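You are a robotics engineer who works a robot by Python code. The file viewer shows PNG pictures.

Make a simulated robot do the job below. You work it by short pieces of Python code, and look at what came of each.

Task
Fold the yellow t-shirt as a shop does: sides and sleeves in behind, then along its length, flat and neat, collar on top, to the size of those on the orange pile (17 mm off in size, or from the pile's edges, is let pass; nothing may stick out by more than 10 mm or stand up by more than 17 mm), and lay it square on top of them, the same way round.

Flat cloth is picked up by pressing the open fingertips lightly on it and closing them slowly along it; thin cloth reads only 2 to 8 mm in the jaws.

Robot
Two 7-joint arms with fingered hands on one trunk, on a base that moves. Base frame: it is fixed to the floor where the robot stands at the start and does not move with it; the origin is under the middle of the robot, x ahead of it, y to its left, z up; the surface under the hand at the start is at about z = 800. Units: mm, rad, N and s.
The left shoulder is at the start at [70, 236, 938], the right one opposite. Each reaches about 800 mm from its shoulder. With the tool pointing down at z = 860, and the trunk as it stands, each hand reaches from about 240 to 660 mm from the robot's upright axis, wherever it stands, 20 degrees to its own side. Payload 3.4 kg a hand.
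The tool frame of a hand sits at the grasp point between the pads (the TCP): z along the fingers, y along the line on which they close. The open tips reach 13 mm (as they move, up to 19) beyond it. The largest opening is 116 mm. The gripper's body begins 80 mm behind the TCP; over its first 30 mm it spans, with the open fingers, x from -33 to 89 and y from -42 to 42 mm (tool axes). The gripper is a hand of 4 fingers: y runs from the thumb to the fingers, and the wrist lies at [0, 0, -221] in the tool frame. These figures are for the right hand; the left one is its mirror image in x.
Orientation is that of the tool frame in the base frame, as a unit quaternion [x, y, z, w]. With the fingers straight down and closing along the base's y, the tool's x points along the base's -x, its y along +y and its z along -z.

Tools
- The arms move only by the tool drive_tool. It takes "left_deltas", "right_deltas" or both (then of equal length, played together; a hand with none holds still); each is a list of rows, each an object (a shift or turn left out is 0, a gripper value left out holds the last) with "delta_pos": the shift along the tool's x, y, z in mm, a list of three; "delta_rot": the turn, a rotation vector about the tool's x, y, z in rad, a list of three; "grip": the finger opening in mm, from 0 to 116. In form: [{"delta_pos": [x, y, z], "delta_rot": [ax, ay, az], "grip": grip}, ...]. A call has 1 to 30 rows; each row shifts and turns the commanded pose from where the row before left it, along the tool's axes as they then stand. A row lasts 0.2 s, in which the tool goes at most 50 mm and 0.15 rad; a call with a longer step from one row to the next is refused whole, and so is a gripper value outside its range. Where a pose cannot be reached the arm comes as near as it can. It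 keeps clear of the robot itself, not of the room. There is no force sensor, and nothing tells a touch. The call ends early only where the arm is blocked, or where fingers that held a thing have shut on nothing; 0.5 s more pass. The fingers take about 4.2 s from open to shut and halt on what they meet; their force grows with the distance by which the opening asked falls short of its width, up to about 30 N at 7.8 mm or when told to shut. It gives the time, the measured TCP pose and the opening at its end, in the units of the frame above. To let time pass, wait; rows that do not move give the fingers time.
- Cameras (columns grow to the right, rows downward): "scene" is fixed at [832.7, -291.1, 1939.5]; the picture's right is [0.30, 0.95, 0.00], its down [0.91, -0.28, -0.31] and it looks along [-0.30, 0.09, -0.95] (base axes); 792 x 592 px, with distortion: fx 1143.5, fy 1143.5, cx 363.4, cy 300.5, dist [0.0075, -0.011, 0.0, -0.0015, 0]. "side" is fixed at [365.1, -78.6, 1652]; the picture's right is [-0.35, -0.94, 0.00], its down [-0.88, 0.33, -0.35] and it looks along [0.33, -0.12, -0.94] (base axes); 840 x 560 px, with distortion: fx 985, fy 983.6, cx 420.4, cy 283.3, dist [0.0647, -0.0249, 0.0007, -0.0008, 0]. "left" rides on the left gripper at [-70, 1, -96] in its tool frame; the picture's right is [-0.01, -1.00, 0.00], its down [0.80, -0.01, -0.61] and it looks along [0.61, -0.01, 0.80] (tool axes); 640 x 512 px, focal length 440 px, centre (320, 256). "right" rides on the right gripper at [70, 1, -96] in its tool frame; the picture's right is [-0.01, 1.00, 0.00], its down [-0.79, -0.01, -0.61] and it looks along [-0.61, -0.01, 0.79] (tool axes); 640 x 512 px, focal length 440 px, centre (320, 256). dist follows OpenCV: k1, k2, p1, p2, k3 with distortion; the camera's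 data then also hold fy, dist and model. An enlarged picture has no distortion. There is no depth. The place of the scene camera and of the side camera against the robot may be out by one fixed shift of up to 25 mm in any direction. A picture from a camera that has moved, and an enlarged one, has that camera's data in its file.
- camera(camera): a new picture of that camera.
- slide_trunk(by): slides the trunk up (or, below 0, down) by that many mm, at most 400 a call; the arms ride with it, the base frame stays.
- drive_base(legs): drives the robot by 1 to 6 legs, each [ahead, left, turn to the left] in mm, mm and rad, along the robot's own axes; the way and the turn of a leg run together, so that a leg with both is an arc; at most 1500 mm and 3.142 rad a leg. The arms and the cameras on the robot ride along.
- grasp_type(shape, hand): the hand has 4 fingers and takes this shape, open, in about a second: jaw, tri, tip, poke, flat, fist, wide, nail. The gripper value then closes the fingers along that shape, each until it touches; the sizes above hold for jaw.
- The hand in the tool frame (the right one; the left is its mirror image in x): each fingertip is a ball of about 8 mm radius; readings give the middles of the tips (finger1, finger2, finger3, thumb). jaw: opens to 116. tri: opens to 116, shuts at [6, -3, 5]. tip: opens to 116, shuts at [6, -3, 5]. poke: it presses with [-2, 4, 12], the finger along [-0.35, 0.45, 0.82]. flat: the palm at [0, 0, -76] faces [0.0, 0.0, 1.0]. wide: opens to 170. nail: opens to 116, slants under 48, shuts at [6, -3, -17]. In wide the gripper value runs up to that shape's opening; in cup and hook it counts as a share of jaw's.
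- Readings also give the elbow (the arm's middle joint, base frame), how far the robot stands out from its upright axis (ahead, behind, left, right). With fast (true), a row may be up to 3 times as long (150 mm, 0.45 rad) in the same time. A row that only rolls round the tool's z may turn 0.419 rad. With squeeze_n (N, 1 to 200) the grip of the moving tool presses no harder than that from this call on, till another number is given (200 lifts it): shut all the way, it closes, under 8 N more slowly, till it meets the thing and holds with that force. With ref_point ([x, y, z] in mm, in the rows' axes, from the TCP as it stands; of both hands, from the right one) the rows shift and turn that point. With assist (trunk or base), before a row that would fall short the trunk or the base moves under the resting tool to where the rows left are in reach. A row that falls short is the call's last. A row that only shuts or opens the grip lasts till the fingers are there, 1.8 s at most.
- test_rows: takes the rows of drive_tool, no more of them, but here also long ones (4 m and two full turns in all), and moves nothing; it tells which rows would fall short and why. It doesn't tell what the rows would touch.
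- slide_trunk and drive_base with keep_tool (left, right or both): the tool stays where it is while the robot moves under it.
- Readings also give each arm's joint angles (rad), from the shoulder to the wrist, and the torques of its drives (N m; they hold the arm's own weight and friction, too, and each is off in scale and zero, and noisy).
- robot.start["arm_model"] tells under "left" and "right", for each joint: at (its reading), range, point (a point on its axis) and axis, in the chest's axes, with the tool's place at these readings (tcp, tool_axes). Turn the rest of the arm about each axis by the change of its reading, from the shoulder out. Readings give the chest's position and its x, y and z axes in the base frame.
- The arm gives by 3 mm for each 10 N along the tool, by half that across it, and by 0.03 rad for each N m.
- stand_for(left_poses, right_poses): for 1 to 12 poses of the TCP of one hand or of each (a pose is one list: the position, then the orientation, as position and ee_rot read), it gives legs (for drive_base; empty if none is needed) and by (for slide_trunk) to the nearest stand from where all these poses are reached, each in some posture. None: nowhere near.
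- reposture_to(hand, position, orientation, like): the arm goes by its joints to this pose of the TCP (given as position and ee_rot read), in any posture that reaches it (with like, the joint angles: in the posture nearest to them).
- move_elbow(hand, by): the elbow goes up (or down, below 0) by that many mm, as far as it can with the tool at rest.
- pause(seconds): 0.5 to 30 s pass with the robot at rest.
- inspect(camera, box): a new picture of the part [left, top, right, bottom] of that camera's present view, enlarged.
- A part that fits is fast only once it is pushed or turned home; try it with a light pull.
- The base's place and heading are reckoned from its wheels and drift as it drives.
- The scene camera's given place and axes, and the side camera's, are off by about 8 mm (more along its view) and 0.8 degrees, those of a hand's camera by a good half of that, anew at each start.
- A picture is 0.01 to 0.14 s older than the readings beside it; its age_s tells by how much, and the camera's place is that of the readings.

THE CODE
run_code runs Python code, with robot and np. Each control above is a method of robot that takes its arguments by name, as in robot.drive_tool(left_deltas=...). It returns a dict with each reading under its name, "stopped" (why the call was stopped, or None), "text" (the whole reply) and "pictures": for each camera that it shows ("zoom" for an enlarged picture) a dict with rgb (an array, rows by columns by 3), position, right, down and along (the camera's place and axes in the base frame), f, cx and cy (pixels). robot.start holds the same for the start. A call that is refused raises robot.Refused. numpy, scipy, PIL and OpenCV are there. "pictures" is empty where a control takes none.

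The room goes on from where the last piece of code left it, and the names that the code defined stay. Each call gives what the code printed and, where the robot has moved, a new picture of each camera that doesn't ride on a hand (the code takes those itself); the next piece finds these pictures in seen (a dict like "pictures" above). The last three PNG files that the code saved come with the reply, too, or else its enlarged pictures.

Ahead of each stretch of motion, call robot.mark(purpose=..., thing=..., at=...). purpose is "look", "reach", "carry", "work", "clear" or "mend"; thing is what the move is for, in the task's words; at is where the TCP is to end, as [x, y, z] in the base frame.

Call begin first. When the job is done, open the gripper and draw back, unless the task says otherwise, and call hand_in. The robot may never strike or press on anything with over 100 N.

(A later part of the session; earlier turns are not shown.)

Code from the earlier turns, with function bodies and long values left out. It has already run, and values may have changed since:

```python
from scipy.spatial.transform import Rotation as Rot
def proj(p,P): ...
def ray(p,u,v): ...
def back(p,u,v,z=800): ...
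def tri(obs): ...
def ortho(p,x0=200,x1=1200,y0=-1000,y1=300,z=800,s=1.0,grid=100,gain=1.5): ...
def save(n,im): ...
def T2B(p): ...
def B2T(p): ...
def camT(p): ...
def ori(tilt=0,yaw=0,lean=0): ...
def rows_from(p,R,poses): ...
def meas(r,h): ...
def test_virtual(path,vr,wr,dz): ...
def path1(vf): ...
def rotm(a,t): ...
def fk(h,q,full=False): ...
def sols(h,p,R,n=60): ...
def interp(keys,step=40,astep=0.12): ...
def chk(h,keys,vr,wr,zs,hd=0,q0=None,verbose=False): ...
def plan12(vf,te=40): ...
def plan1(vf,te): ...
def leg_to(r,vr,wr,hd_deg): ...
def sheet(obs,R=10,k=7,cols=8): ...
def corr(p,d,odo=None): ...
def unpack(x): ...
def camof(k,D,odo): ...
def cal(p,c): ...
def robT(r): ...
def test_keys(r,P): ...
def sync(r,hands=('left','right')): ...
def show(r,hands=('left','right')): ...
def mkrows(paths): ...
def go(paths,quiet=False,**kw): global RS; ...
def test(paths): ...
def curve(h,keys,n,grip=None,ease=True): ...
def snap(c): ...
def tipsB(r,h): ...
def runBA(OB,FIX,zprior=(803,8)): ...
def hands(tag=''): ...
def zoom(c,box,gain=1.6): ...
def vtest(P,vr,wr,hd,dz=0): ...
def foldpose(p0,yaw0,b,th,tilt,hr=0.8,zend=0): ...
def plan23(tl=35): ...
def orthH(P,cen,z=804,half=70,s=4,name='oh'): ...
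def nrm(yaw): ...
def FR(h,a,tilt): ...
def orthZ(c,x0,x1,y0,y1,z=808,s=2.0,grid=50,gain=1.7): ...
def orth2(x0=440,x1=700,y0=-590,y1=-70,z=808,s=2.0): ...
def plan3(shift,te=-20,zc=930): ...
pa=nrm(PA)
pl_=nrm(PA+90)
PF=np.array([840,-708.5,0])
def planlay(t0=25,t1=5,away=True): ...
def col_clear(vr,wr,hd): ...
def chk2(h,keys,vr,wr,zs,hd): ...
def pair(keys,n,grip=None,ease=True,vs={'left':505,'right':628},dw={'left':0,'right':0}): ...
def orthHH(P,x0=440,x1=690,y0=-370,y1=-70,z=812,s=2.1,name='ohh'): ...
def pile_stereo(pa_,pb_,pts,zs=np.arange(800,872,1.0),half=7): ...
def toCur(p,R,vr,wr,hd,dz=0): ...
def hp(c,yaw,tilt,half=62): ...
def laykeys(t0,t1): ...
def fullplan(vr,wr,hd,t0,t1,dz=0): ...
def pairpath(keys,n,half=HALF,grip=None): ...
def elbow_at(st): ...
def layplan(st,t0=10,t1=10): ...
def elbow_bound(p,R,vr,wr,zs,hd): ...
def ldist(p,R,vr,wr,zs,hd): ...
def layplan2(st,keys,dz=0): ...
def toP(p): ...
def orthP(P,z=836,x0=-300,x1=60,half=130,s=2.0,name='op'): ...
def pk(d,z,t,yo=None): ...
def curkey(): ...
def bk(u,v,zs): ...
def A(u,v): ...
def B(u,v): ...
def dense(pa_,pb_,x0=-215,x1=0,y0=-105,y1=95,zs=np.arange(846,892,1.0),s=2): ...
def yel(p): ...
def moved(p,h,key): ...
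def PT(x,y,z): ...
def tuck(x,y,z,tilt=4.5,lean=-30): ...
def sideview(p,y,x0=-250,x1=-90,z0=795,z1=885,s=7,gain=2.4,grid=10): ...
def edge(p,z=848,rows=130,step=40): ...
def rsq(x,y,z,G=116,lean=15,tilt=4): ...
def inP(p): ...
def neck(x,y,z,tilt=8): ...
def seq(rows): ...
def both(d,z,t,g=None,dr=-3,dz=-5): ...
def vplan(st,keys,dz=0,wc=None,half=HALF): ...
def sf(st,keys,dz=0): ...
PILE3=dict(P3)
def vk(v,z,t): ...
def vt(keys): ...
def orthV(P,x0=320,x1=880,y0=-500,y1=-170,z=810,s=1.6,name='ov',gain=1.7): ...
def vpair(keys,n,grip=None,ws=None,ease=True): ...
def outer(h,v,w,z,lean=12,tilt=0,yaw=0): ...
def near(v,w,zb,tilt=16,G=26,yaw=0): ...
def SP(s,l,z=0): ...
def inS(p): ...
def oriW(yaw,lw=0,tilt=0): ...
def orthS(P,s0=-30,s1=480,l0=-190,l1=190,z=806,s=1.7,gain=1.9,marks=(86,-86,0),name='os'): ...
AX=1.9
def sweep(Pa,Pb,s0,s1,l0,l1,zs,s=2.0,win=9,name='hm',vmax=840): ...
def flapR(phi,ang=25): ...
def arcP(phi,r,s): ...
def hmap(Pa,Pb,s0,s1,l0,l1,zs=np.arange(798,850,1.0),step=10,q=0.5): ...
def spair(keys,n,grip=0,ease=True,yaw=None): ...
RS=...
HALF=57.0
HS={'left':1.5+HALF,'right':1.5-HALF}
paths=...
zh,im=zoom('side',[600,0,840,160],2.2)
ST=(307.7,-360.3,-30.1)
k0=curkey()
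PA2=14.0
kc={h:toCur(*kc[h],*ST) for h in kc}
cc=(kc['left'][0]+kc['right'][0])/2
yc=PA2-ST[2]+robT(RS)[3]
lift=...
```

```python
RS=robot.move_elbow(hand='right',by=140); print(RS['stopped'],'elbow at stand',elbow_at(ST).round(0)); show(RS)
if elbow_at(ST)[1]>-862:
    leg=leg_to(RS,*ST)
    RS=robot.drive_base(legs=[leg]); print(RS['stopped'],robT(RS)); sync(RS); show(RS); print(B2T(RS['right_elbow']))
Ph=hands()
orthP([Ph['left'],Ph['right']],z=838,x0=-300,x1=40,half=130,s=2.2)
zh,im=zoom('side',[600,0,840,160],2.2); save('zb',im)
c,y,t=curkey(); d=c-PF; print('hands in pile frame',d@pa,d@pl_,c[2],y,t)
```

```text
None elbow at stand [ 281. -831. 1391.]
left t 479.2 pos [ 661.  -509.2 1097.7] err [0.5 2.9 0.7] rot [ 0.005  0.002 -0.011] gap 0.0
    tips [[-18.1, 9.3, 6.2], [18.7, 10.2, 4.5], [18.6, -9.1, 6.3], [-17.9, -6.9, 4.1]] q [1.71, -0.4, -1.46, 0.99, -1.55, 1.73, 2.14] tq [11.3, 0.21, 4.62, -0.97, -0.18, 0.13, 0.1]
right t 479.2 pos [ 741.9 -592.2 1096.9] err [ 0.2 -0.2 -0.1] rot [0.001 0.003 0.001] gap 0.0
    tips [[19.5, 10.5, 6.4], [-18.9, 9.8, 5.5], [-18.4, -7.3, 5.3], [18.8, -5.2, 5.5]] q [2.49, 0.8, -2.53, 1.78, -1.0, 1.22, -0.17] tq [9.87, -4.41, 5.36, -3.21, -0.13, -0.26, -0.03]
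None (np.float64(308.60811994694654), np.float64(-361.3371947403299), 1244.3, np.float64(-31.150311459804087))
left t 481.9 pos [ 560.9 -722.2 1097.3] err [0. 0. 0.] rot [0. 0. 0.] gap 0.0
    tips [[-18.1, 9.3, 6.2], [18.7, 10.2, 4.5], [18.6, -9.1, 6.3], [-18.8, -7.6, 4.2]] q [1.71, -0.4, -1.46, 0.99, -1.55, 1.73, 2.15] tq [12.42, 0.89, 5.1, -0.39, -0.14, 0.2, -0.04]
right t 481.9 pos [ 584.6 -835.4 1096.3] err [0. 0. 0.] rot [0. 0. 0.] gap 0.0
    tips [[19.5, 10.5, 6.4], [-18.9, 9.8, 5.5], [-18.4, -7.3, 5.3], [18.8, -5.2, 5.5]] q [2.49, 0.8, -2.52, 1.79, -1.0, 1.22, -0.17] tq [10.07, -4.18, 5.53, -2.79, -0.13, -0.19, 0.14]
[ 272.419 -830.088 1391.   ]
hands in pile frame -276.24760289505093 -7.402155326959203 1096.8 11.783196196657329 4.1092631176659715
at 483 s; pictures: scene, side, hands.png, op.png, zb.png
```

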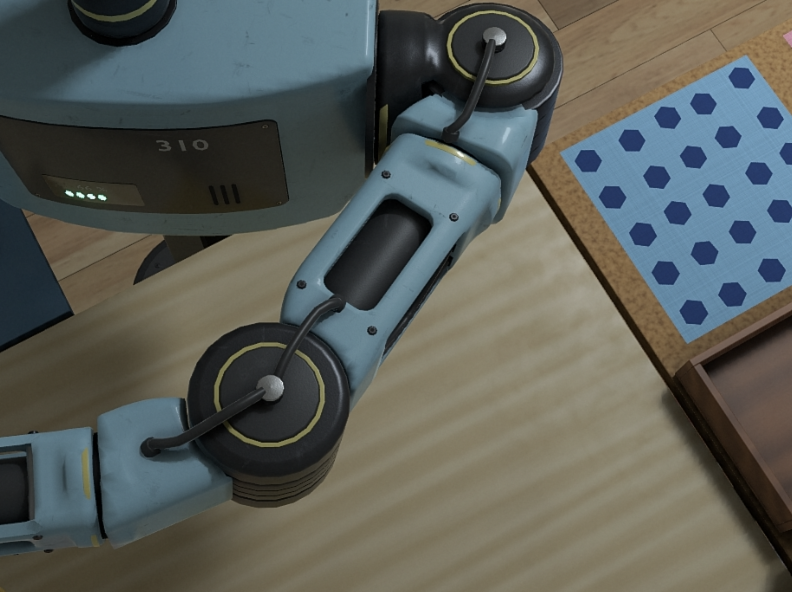

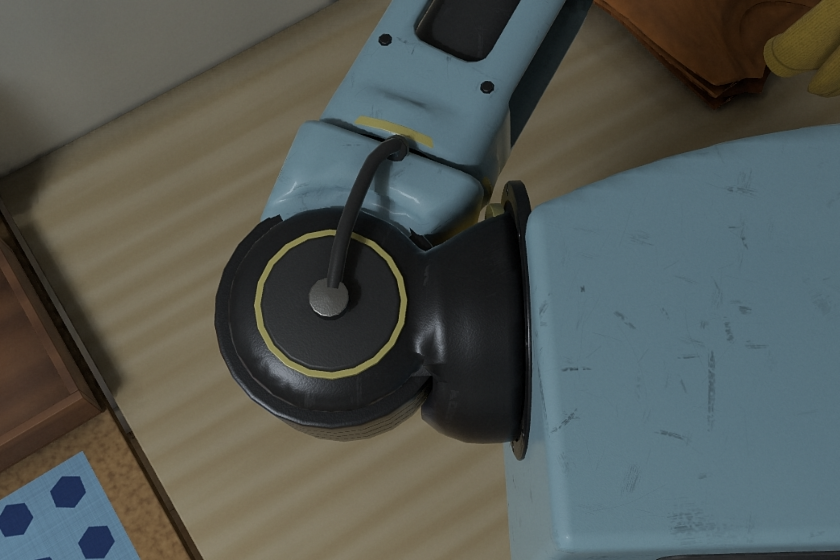

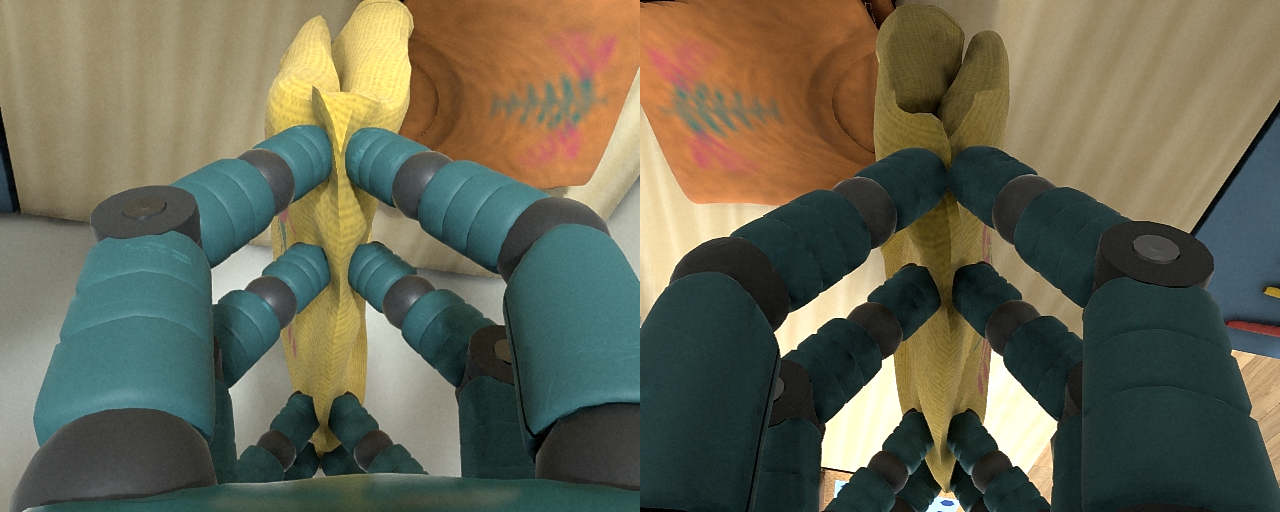

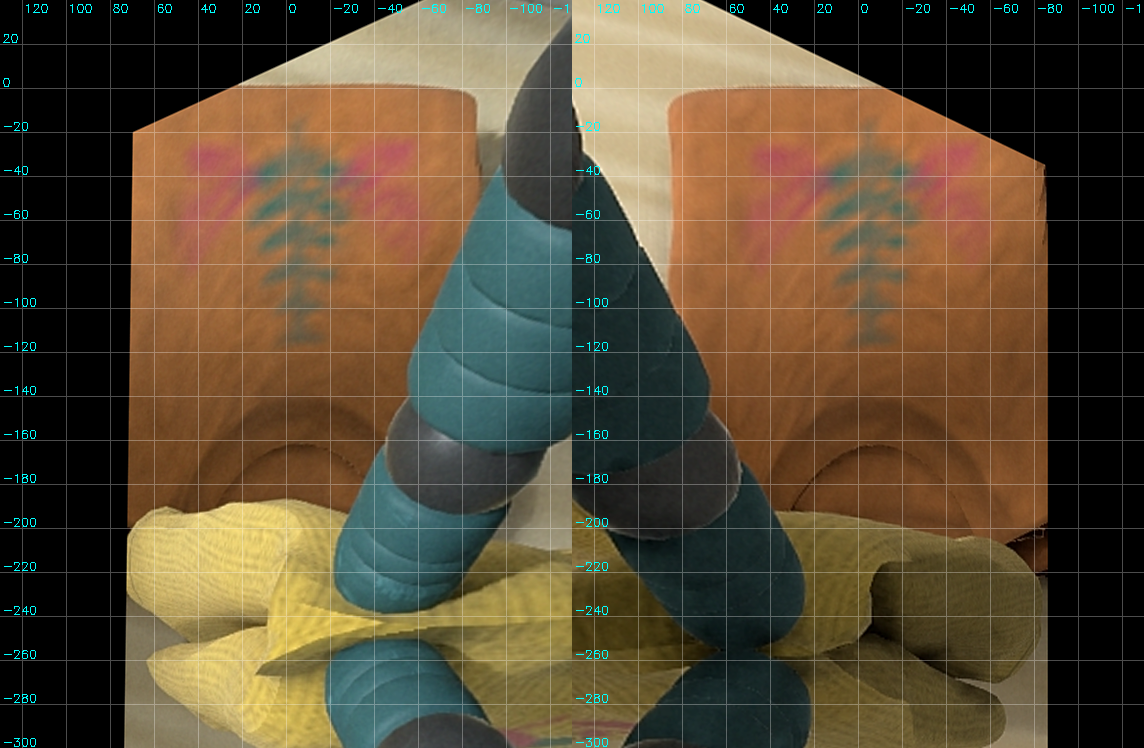

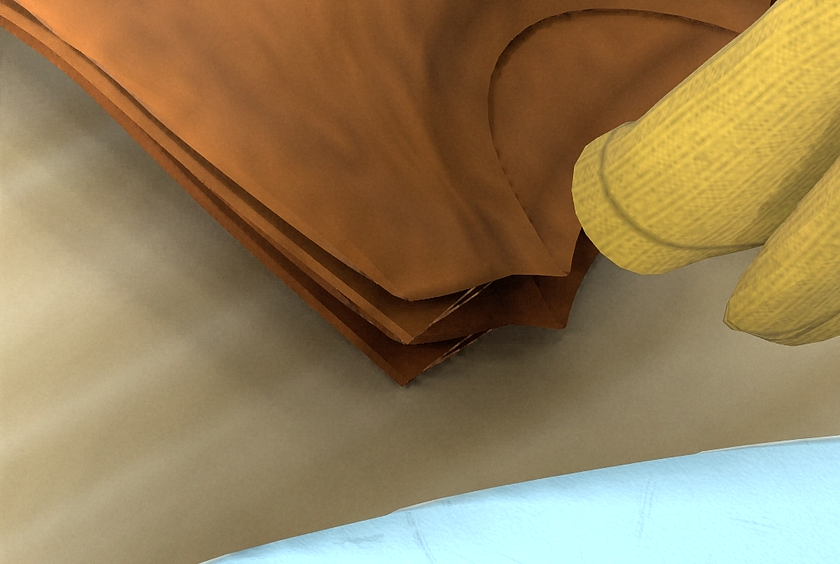

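```python
zq=toP(zh); pL=toP(Ph['left']); pR=toP(Ph['right'])
print('L shoulder',tri([(zq,724,318),(pL,319,16)]))
print('L hem',tri([(zq,650,274),(pL,355,4)]))
def pk2(d,z,t): return pk(d,z,t,yo=-1.5+(d+40)*0.0175)
PA2=14.3
lay=pairpath([curkey(),pk2(-270,1060,3),pk2(-256,1036,4),pk2(-216,1021,8),pk2(-162,989,11),pk2(-112,961,14),pk2(-68,922,17)],24,half=HALF,grip=0)
print(test(lay))
fin={h:lay[h]+[hp(*pk2(d,z,t),HALF)[h]+(0,) for d,z,t in ((-50,902,18),(-36,889,19),(-26,890,19),(-28,912,19),(-50,935,17))] for h in lay}
print(test(fin))
```

```text
L shoulder (array([-262.625,   71.309,  892.379]), [2.1500159801674505, 2.150015980167463])
L hem (array([-241.619,   77.938,  897.22 ]), [1.7525353413153355, 1.7525353413153333])
every row is in reach
every row is in reach
at 483 s; pictures: scene, side
```

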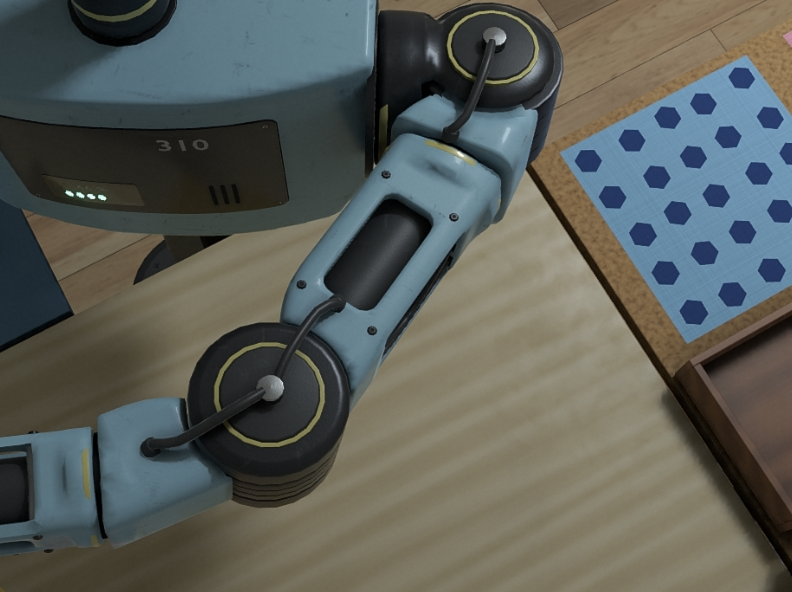

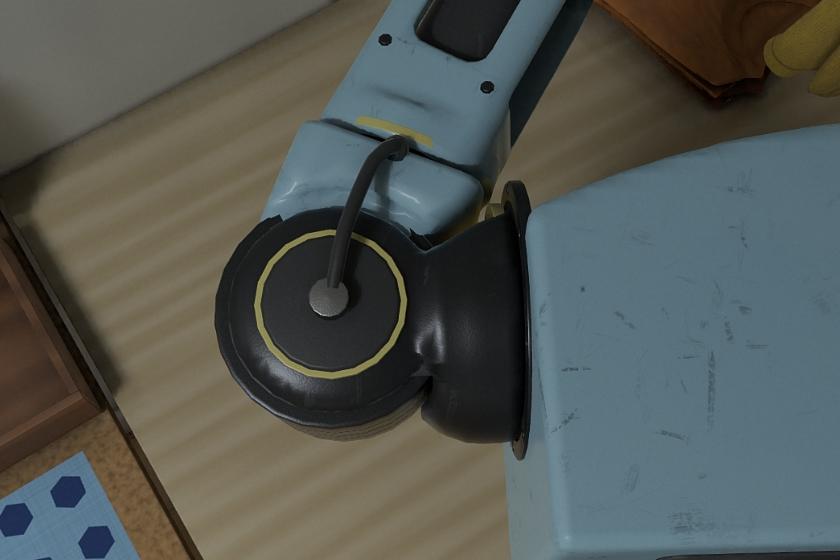

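```python
lay=pairpath([curkey(),pk2(-288,1066,2),pk2(-287,1036,3),pk2(-260,1025,5),pk2(-216,1015,8),pk2(-162,987,11),pk2(-112,959,14),pk2(-68,921,17)],27,half=HALF,grip=0)
t=test(lay); print(t)
if 'every row' in t: go(lay)
print(B2T(RS['right_elbow']))
Ph=hands()
orthP([Ph['left'],Ph['right']],z=850,x0=-280,x1=40,half=130,s=2.2)
zh,im=zoom('side',[600,0,840,160],2.2); save('zb',im)
```

```text
every row is in reach
left t 488.5 pos [ 760.  -669.9  920.7] err [-0.1  0.8 -0.3] rot [-0.001  0.004 -0.003] gap 0.0
    tips [[-18.1, 9.3, 6.2], [19.2, 9.1, 4.7], [19.1, -9.9, 6.4], [-18.8, -7.6, 4.2]] q [1.46, -0.14, -1.82, 0.93, -1.81, 1.42, 1.93] tq [14.85, -0.93, 4.17, -0.86, -0.64, 0.26, 0.0]
right t 488.5 pos [ 788.7 -780.3  920.9] err [ 0.3  0.9 -0.1] rot [0.002 0.002 0.002] gap 0.0
    tips [[19.5, 10.5, 6.4], [-19.3, 9.7, 4.9], [-18.4, -7.3, 5.3], [18.8, -5.2, 5.5]] q [1.6, 0.35, -2.02, 1.06, -1.27, 0.91, -0.17] tq [13.59, -0.57, 5.25, -1.99, -0.14, -0.51, 0.13]
[ 436.18  -797.219 1239.   ]
at 489 s; pictures: scene, side, hands.png, op.png, zb.png
```

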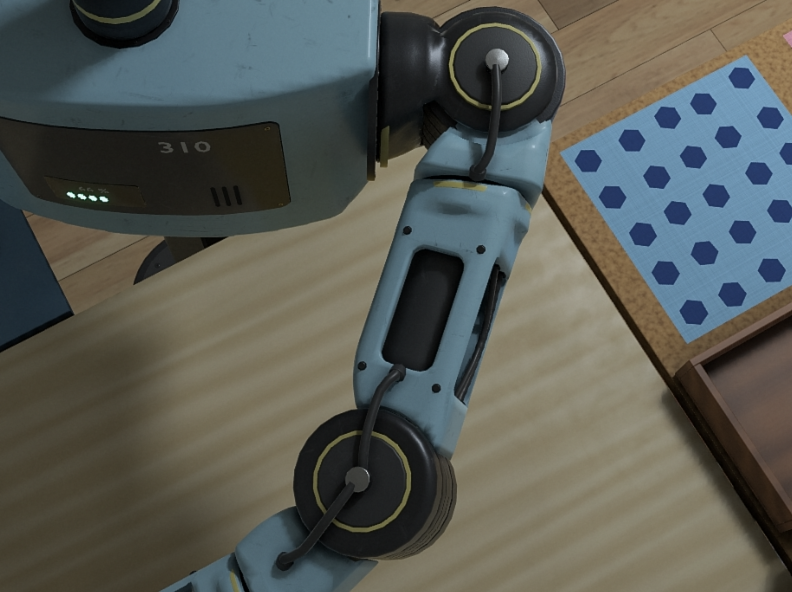

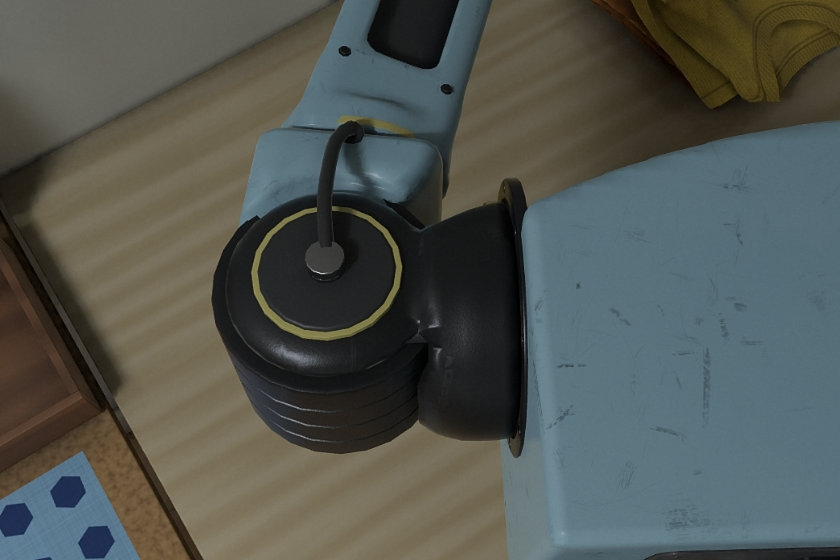

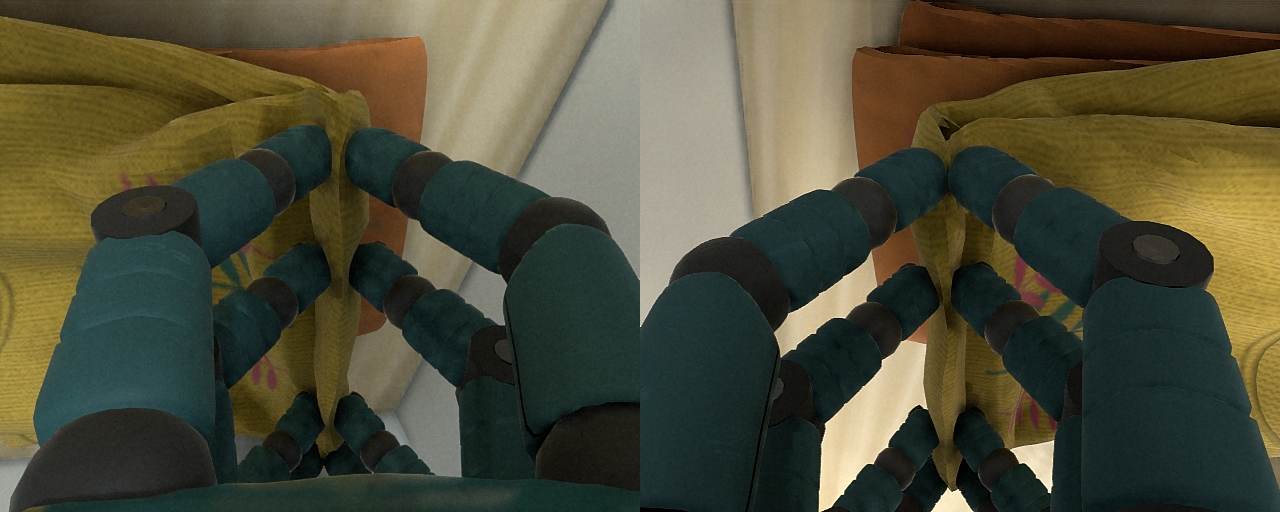

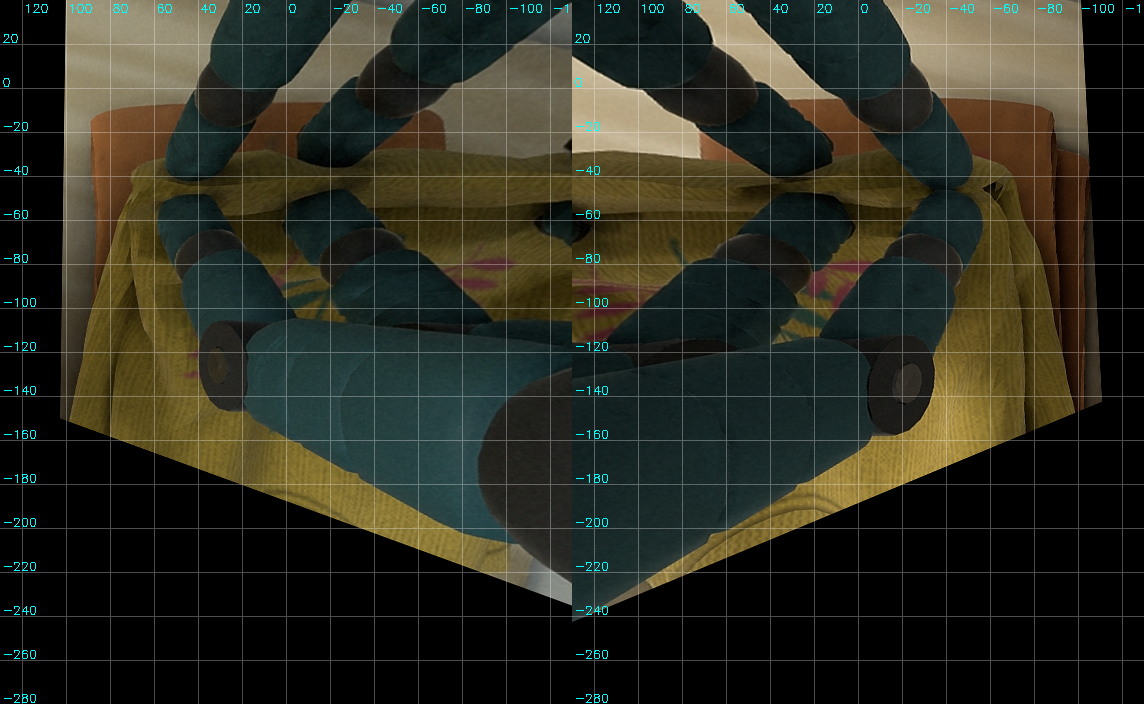

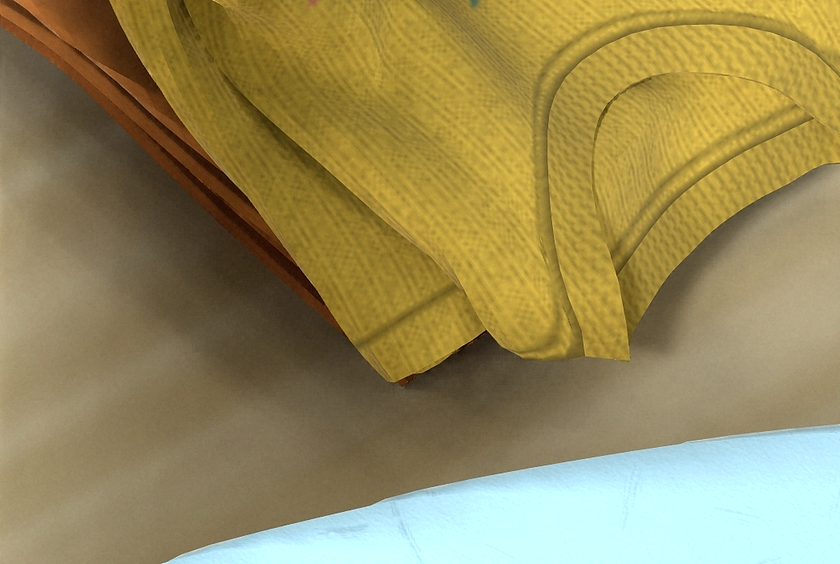

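```python
zq=toP(zh)
for n,(u,v,zs) in dict(hemL=(395,382,(830,836,842)),shoulderL=(522,357,(845,852,860)),collarL=(629,360,(840,850,860)),topedge=(330,165,(860,868,876)),lowedge=(260,222,(838,846,854)),orangeL=(404,386,(802,))).items():
    print(n,[back(zq,u,v,z).round(0).tolist() for z in zs])
ZL,il=zoom('left',[0,0,330,260],2.0); ZR,ir=zoom('right',[310,0,640,260],2.0); save('z1',np.hstack([il,ir]))
ZL2,il2=zoom('left',[0,300,260,512],2.0); ZR2,ir2=zoom('right',[380,300,640,512],1.7); save('z2',np.hstack([il2,ir2]))
```

```text
hemL [[-201.0, 104.0, 830.0], [-203.0, 108.0, 836.0], [-204.0, 112.0, 842.0]]
shoulderL [[-224.0, 84.0, 845.0], [-225.0, 88.0, 852.0], [-226.0, 94.0, 860.0]]
collarL [[-244.0, 61.0, 840.0], [-245.0, 68.0, 850.0], [-247.0, 75.0, 860.0]]
topedge [[-152.0, 83.0, 860.0], [-154.0, 89.0, 868.0], [-156.0, 94.0, 876.0]]
lowedge [[-145.0, 95.0, 838.0], [-147.0, 101.0, 846.0], [-149.0, 106.0, 854.0]]
orangeL [[-199.0, 85.0, 802.0]]
at 489 s; pictures: z1.png, z2.png
```

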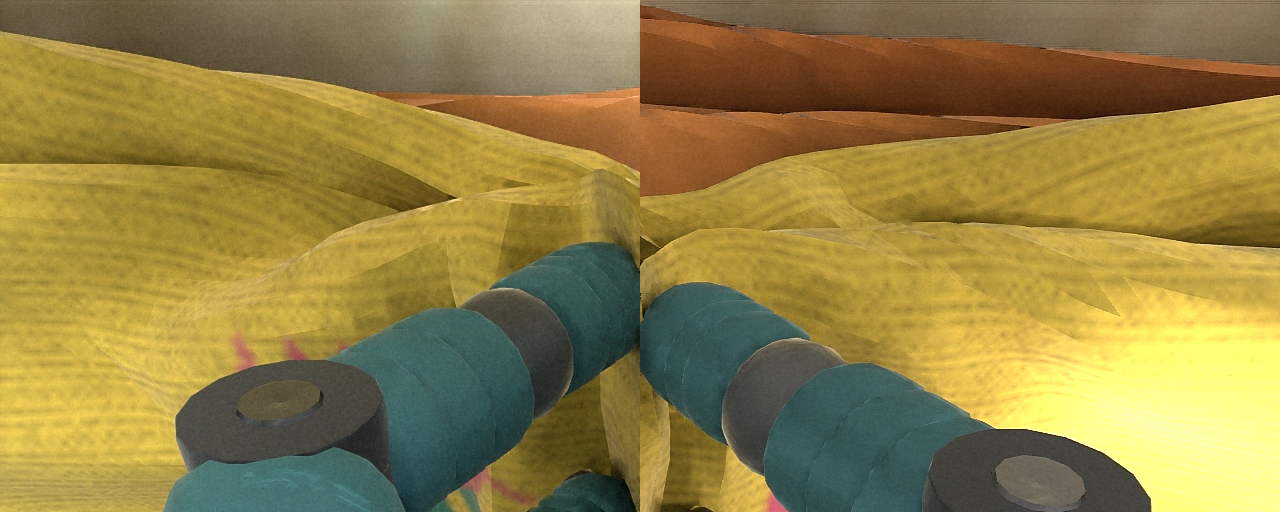

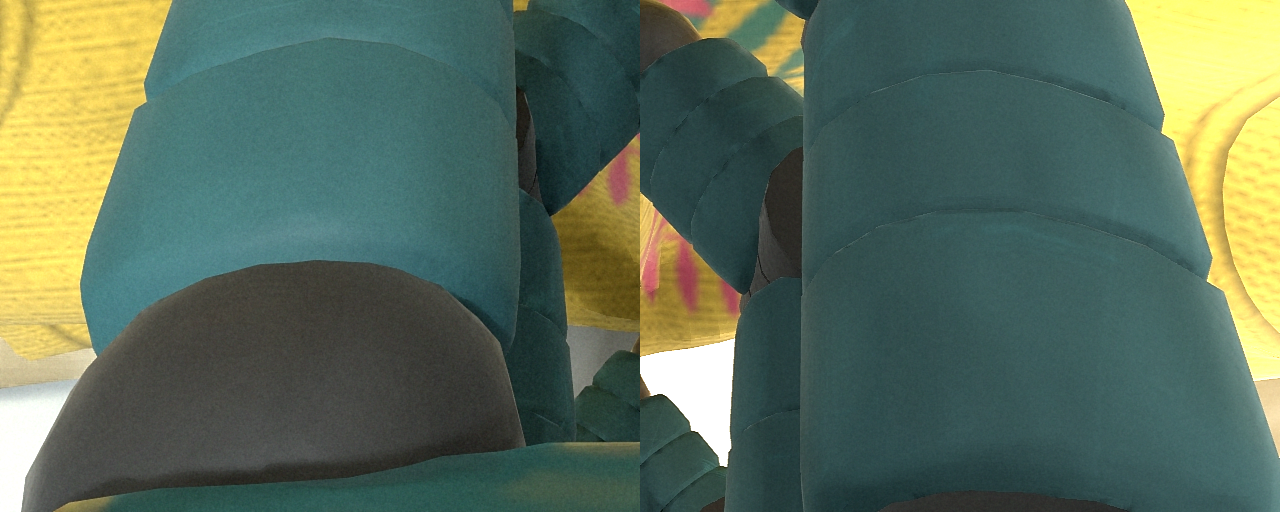

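```python
def pk2(d,z,t): return pk(d,z,t,yo=-5.0+(d+40)*0.0175)
robot.mark(purpose='mend',thing='folded yellow t-shirt, its lower layer spread too wide: lift it and lay it again on the orange pile',at=T2B(hp(*pk2(-30,890,19),HALF)['left'][0]).tolist())
up=pairpath([curkey(),pk2(-88,975,13),pk2(-135,1014,9),pk2(-205,1045,5),pk2(-268,1064,2)],17,half=HALF,grip=0)
t=test(up); print(t)
if 'every row' in t: go(up)
print(B2T(RS['right_elbow']))
Ph=hands()
zh,im=zoom('side',[600,0,840,160],2.2); save('zb',im)
ZL,il=zoom('left',[220,0,460,192],1.5); ZR,ir=zoom('right',[190,0,430,192],1.7); save('z1',np.hstack([il,ir]))
```

```text
every row is in reach
left t 492.5 pos [ 567.5 -722.7 1064.1] err [0.4 0.5 0.1] rot [0.    0.    0.004] gap 0.0
    tips [[-18.1, 9.3, 6.2], [19.4, 9.8, 4.1], [18.9, -8.9, 5.9], [-18.1, -6.8, 4.2]] q [1.66, -0.36, -1.52, 1.01, -1.55, 1.65, 2.17] tq [12.28, -0.1, 5.11, -0.36, -0.12, 0.08, -0.08]
right t 492.5 pos [ 595.6 -832.7 1064.2] err [0.4 1.  0.2] rot [ 0.001 -0.003 -0.003] gap 0.0
    tips [[19.5, 10.5, 6.4], [-19.0, 10.3, 6.0], [-18.4, -7.3, 5.3], [18.8, -5.2, 5.5]] q [2.12, 0.91, -2.14, 1.75, -1.27, 1.37, -0.06] tq [9.79, -3.38, 6.18, -2.1, -0.08, -0.07, 0.05]
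[ 284.68  -858.348 1329.   ]
at 495 s; pictures: scene, side, hands.png, zb.png, z1.png
```

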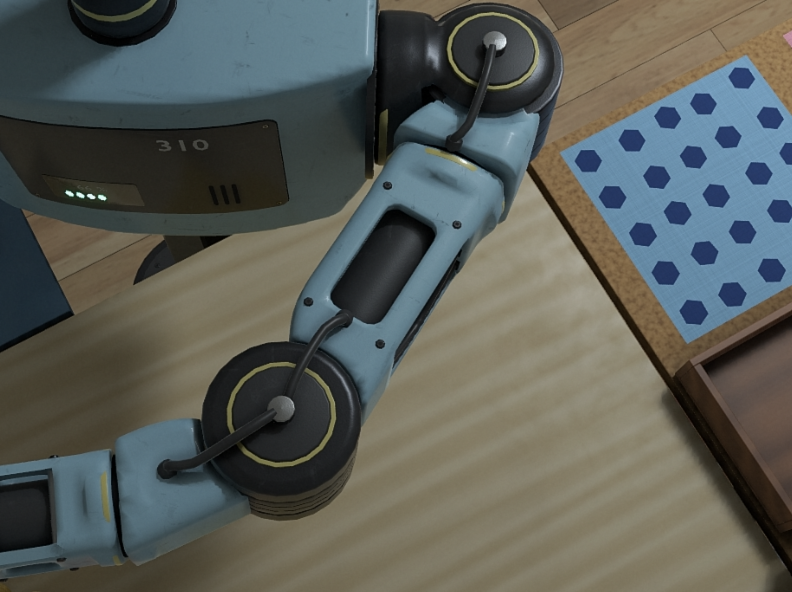

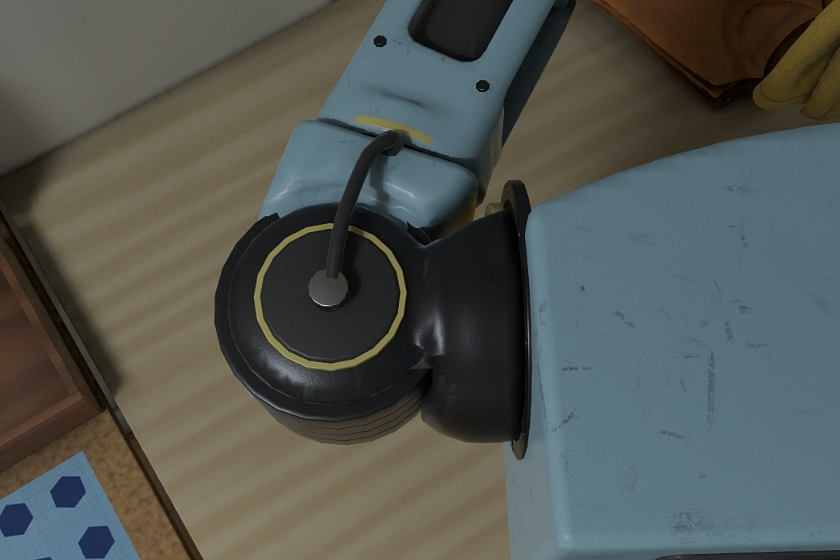

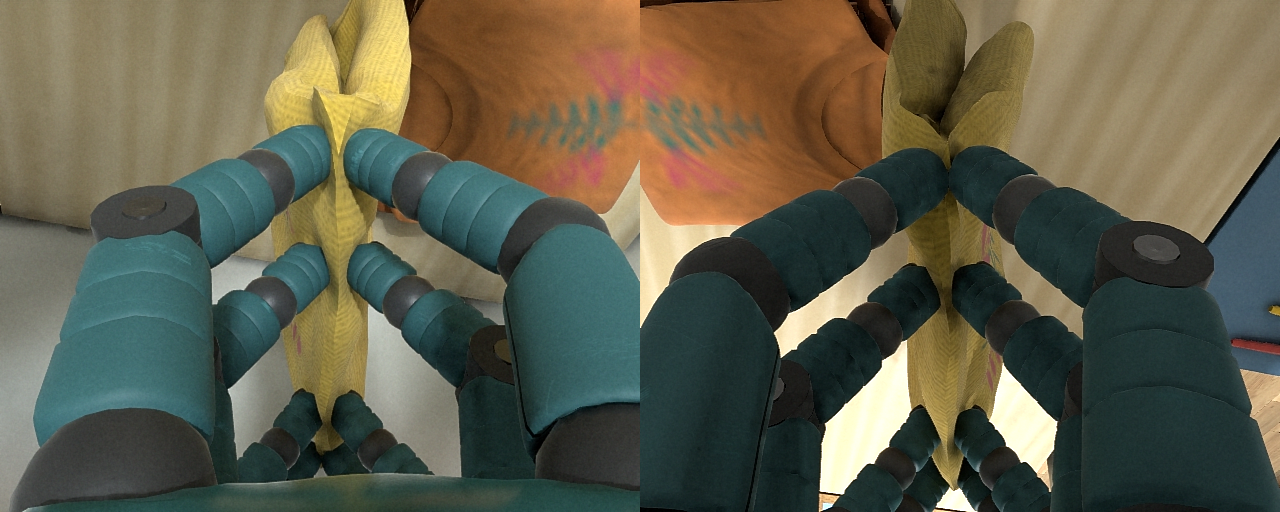

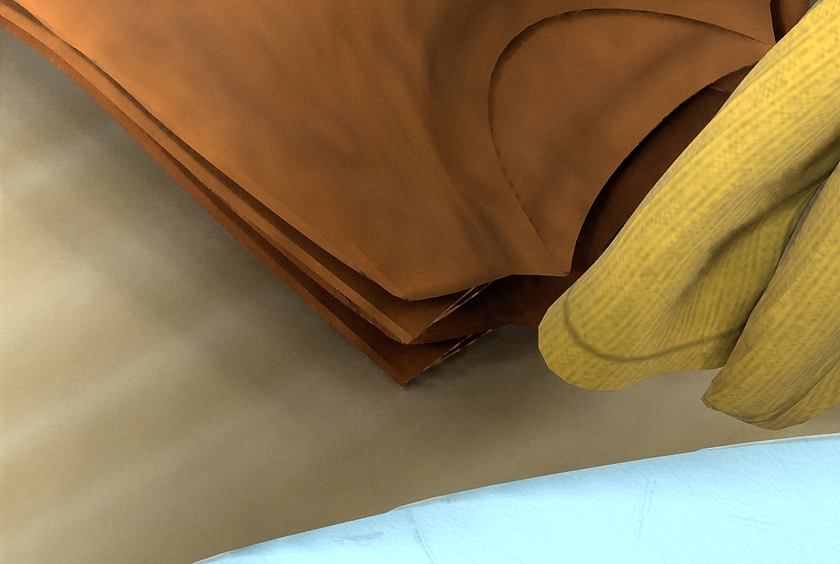

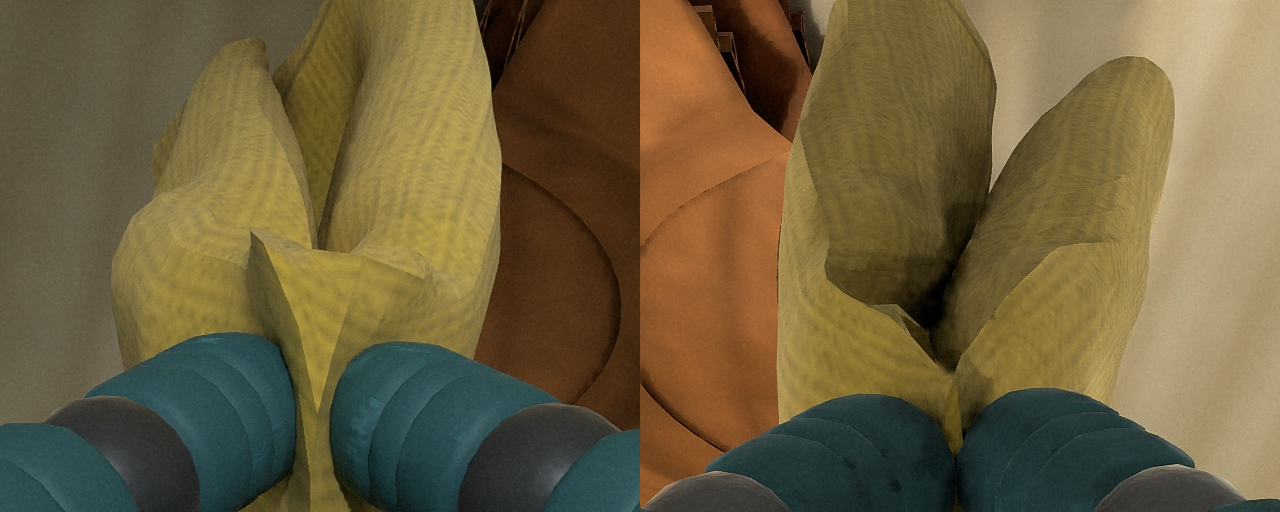

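```python
import linecache
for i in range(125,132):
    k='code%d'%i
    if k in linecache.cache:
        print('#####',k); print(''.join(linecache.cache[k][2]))
P3=hands()
sc=snap('scene'); sd=snap('side')
save('sc',np.clip(sc['rgb']*1.4,0,255).astype(np.uint8)); save('sd',np.clip(sd['rgb']*1.4,0,255).astype(np.uint8))
show(RS); print(robT(RS))
```

```text
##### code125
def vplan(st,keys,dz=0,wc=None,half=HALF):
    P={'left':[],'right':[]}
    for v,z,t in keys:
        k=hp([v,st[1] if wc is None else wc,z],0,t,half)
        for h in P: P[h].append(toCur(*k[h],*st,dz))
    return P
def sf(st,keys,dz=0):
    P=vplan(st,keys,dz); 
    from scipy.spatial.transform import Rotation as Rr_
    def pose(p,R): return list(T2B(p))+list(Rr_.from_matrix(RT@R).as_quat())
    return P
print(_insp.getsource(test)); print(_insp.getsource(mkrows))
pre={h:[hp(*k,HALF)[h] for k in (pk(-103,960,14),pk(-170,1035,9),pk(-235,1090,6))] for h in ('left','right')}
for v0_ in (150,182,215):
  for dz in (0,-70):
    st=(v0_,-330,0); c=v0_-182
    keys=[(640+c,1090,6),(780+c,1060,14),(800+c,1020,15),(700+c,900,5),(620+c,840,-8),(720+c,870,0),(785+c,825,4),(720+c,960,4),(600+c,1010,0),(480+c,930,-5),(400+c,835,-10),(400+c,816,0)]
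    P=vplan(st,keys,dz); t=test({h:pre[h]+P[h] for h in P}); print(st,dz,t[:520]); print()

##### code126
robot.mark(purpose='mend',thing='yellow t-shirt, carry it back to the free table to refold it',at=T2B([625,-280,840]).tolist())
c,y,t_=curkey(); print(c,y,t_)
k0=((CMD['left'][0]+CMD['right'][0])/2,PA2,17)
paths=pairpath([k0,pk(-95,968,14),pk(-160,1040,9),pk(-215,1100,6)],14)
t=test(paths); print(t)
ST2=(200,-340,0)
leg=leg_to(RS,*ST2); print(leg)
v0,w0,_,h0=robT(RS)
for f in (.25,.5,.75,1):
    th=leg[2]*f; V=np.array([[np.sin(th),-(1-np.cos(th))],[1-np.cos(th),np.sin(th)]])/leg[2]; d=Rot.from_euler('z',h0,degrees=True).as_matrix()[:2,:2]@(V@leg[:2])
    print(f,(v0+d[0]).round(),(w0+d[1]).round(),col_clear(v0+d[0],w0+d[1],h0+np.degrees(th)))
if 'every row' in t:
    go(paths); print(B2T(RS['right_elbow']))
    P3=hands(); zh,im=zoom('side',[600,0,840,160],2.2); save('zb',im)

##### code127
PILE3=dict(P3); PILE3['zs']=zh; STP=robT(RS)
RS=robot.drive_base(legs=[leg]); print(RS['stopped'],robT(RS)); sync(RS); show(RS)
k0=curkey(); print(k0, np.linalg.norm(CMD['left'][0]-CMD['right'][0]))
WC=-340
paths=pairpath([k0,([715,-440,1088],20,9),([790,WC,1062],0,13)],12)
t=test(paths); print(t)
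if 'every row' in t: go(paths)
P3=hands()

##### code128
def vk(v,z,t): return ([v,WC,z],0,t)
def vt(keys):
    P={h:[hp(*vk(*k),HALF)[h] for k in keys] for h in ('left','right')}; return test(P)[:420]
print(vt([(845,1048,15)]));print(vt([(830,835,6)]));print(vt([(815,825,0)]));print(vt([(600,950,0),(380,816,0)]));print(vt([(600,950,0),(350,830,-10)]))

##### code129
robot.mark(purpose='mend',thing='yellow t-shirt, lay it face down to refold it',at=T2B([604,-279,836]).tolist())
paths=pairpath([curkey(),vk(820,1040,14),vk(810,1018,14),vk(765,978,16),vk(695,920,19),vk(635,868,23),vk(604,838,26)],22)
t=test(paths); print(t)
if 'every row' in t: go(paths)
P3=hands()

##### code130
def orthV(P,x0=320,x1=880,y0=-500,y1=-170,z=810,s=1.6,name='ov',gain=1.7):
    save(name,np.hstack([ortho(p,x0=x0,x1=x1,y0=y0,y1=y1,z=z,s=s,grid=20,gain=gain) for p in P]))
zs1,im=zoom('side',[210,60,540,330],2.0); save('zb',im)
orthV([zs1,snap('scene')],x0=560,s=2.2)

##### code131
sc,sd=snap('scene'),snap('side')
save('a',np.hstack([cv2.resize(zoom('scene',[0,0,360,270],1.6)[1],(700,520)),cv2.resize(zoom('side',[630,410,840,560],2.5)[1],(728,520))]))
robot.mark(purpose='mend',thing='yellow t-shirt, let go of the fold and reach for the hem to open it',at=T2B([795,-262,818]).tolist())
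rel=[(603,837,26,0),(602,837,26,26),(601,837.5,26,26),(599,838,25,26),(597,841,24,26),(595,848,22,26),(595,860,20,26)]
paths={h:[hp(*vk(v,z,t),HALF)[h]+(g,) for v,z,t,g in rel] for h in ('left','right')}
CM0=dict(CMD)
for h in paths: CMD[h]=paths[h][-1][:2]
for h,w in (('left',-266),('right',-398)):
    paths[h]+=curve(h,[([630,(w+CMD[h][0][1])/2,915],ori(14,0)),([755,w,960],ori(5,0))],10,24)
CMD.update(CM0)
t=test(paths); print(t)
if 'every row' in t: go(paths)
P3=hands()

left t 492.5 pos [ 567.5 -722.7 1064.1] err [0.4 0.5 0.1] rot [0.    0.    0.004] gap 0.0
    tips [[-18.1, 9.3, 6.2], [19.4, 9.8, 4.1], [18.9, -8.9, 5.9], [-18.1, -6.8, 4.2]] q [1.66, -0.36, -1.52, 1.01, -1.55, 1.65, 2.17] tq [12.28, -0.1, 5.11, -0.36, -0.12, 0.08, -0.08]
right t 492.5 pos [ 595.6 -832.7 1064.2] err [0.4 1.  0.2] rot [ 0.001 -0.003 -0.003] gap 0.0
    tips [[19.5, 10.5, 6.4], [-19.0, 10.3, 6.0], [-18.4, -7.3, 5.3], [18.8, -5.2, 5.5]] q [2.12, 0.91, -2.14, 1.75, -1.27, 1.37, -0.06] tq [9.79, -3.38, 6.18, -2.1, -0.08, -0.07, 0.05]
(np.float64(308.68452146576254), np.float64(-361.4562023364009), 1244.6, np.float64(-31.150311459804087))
at 495 s; pictures: hands.png, sc.png, sd.png
```

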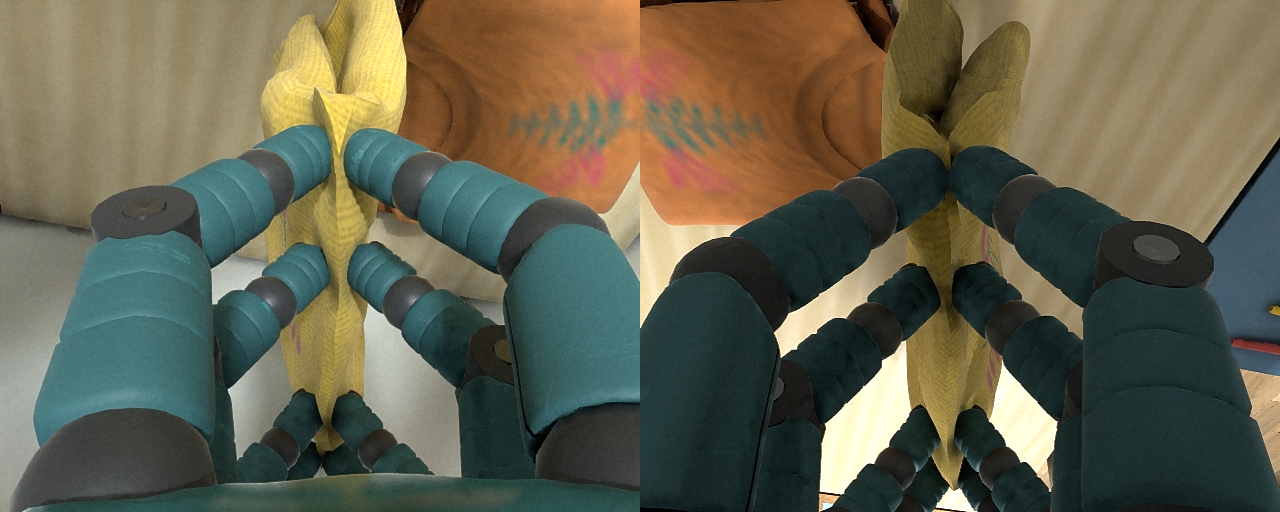

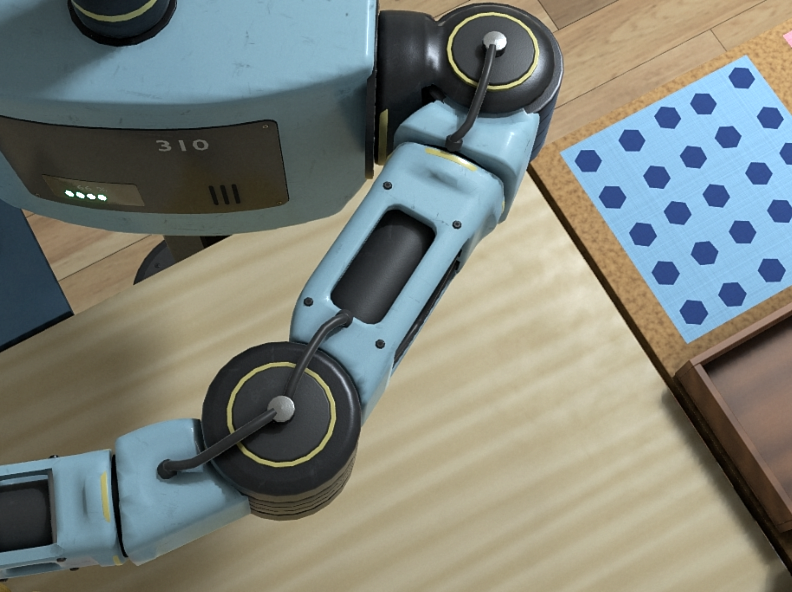

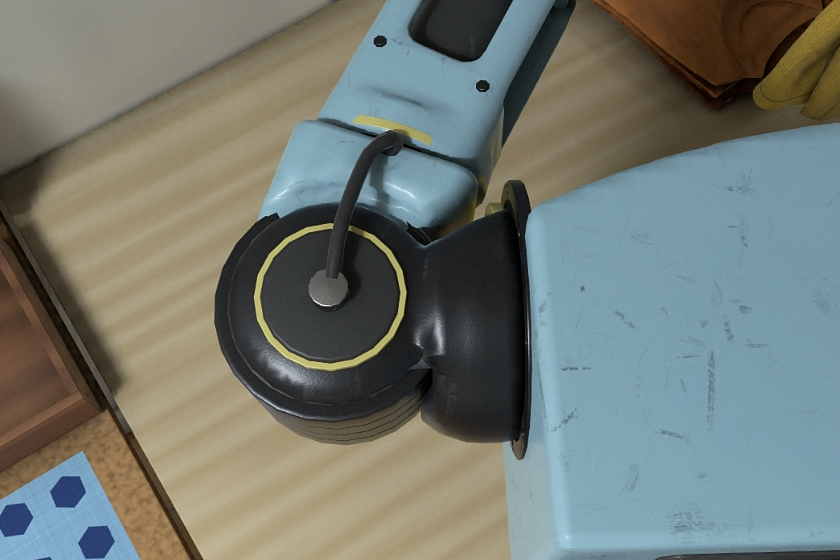

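```python
ST2=(220,-341,0)
leg=leg_to(RS,*ST2); print(leg)
v0,w0,_,h0=robT(RS)
for f in (0,.25,.5,.75,1):
    th=leg[2]*f; V=np.array([[np.sin(th),-(1-np.cos(th))],[1-np.cos(th),np.sin(th)]])/leg[2]; d=Rot.from_euler('z',h0,degrees=True).as_matrix()[:2,:2]@(V@leg[:2])
    print(f,(v0+d[0]).round(),(w0+d[1]).round(),col_clear(v0+d[0],w0+d[1],h0+np.degrees(th)))
WC=-341
pre={h:[hp(*pk2(-268,1095,3),HALF)[h]] for h in ('left','right')}
keys=[(795,1040,14),(785,1018,14),(740,978,16),(670,920,19),(610,868,23),(579,838,26),(570,860,20),(740,900,5),(775,820,4)]
P=vplan(ST2,keys,0,wc=WC); mid={h:[toCur(*hp([700,-440,1088],20,9,HALF)[h],*ST2)] for h in P}
print(test({h:pre[h]+mid[h]+P[h] for h in P}))
```

```text
[-92.04998153230284, -4.1579737855095535, 0.5436754979953026]
0 309.0 -361.0 (30, 135)
0.25 288.0 -352.0 (70, 127)
0.5 266.0 -345.0 (110, 117)
0.75 243.0 -342.0 (150, 106)
1 220.0 -341.0 (189, 93)
every row is in reach
at 495 s; pictures: scene, side
```

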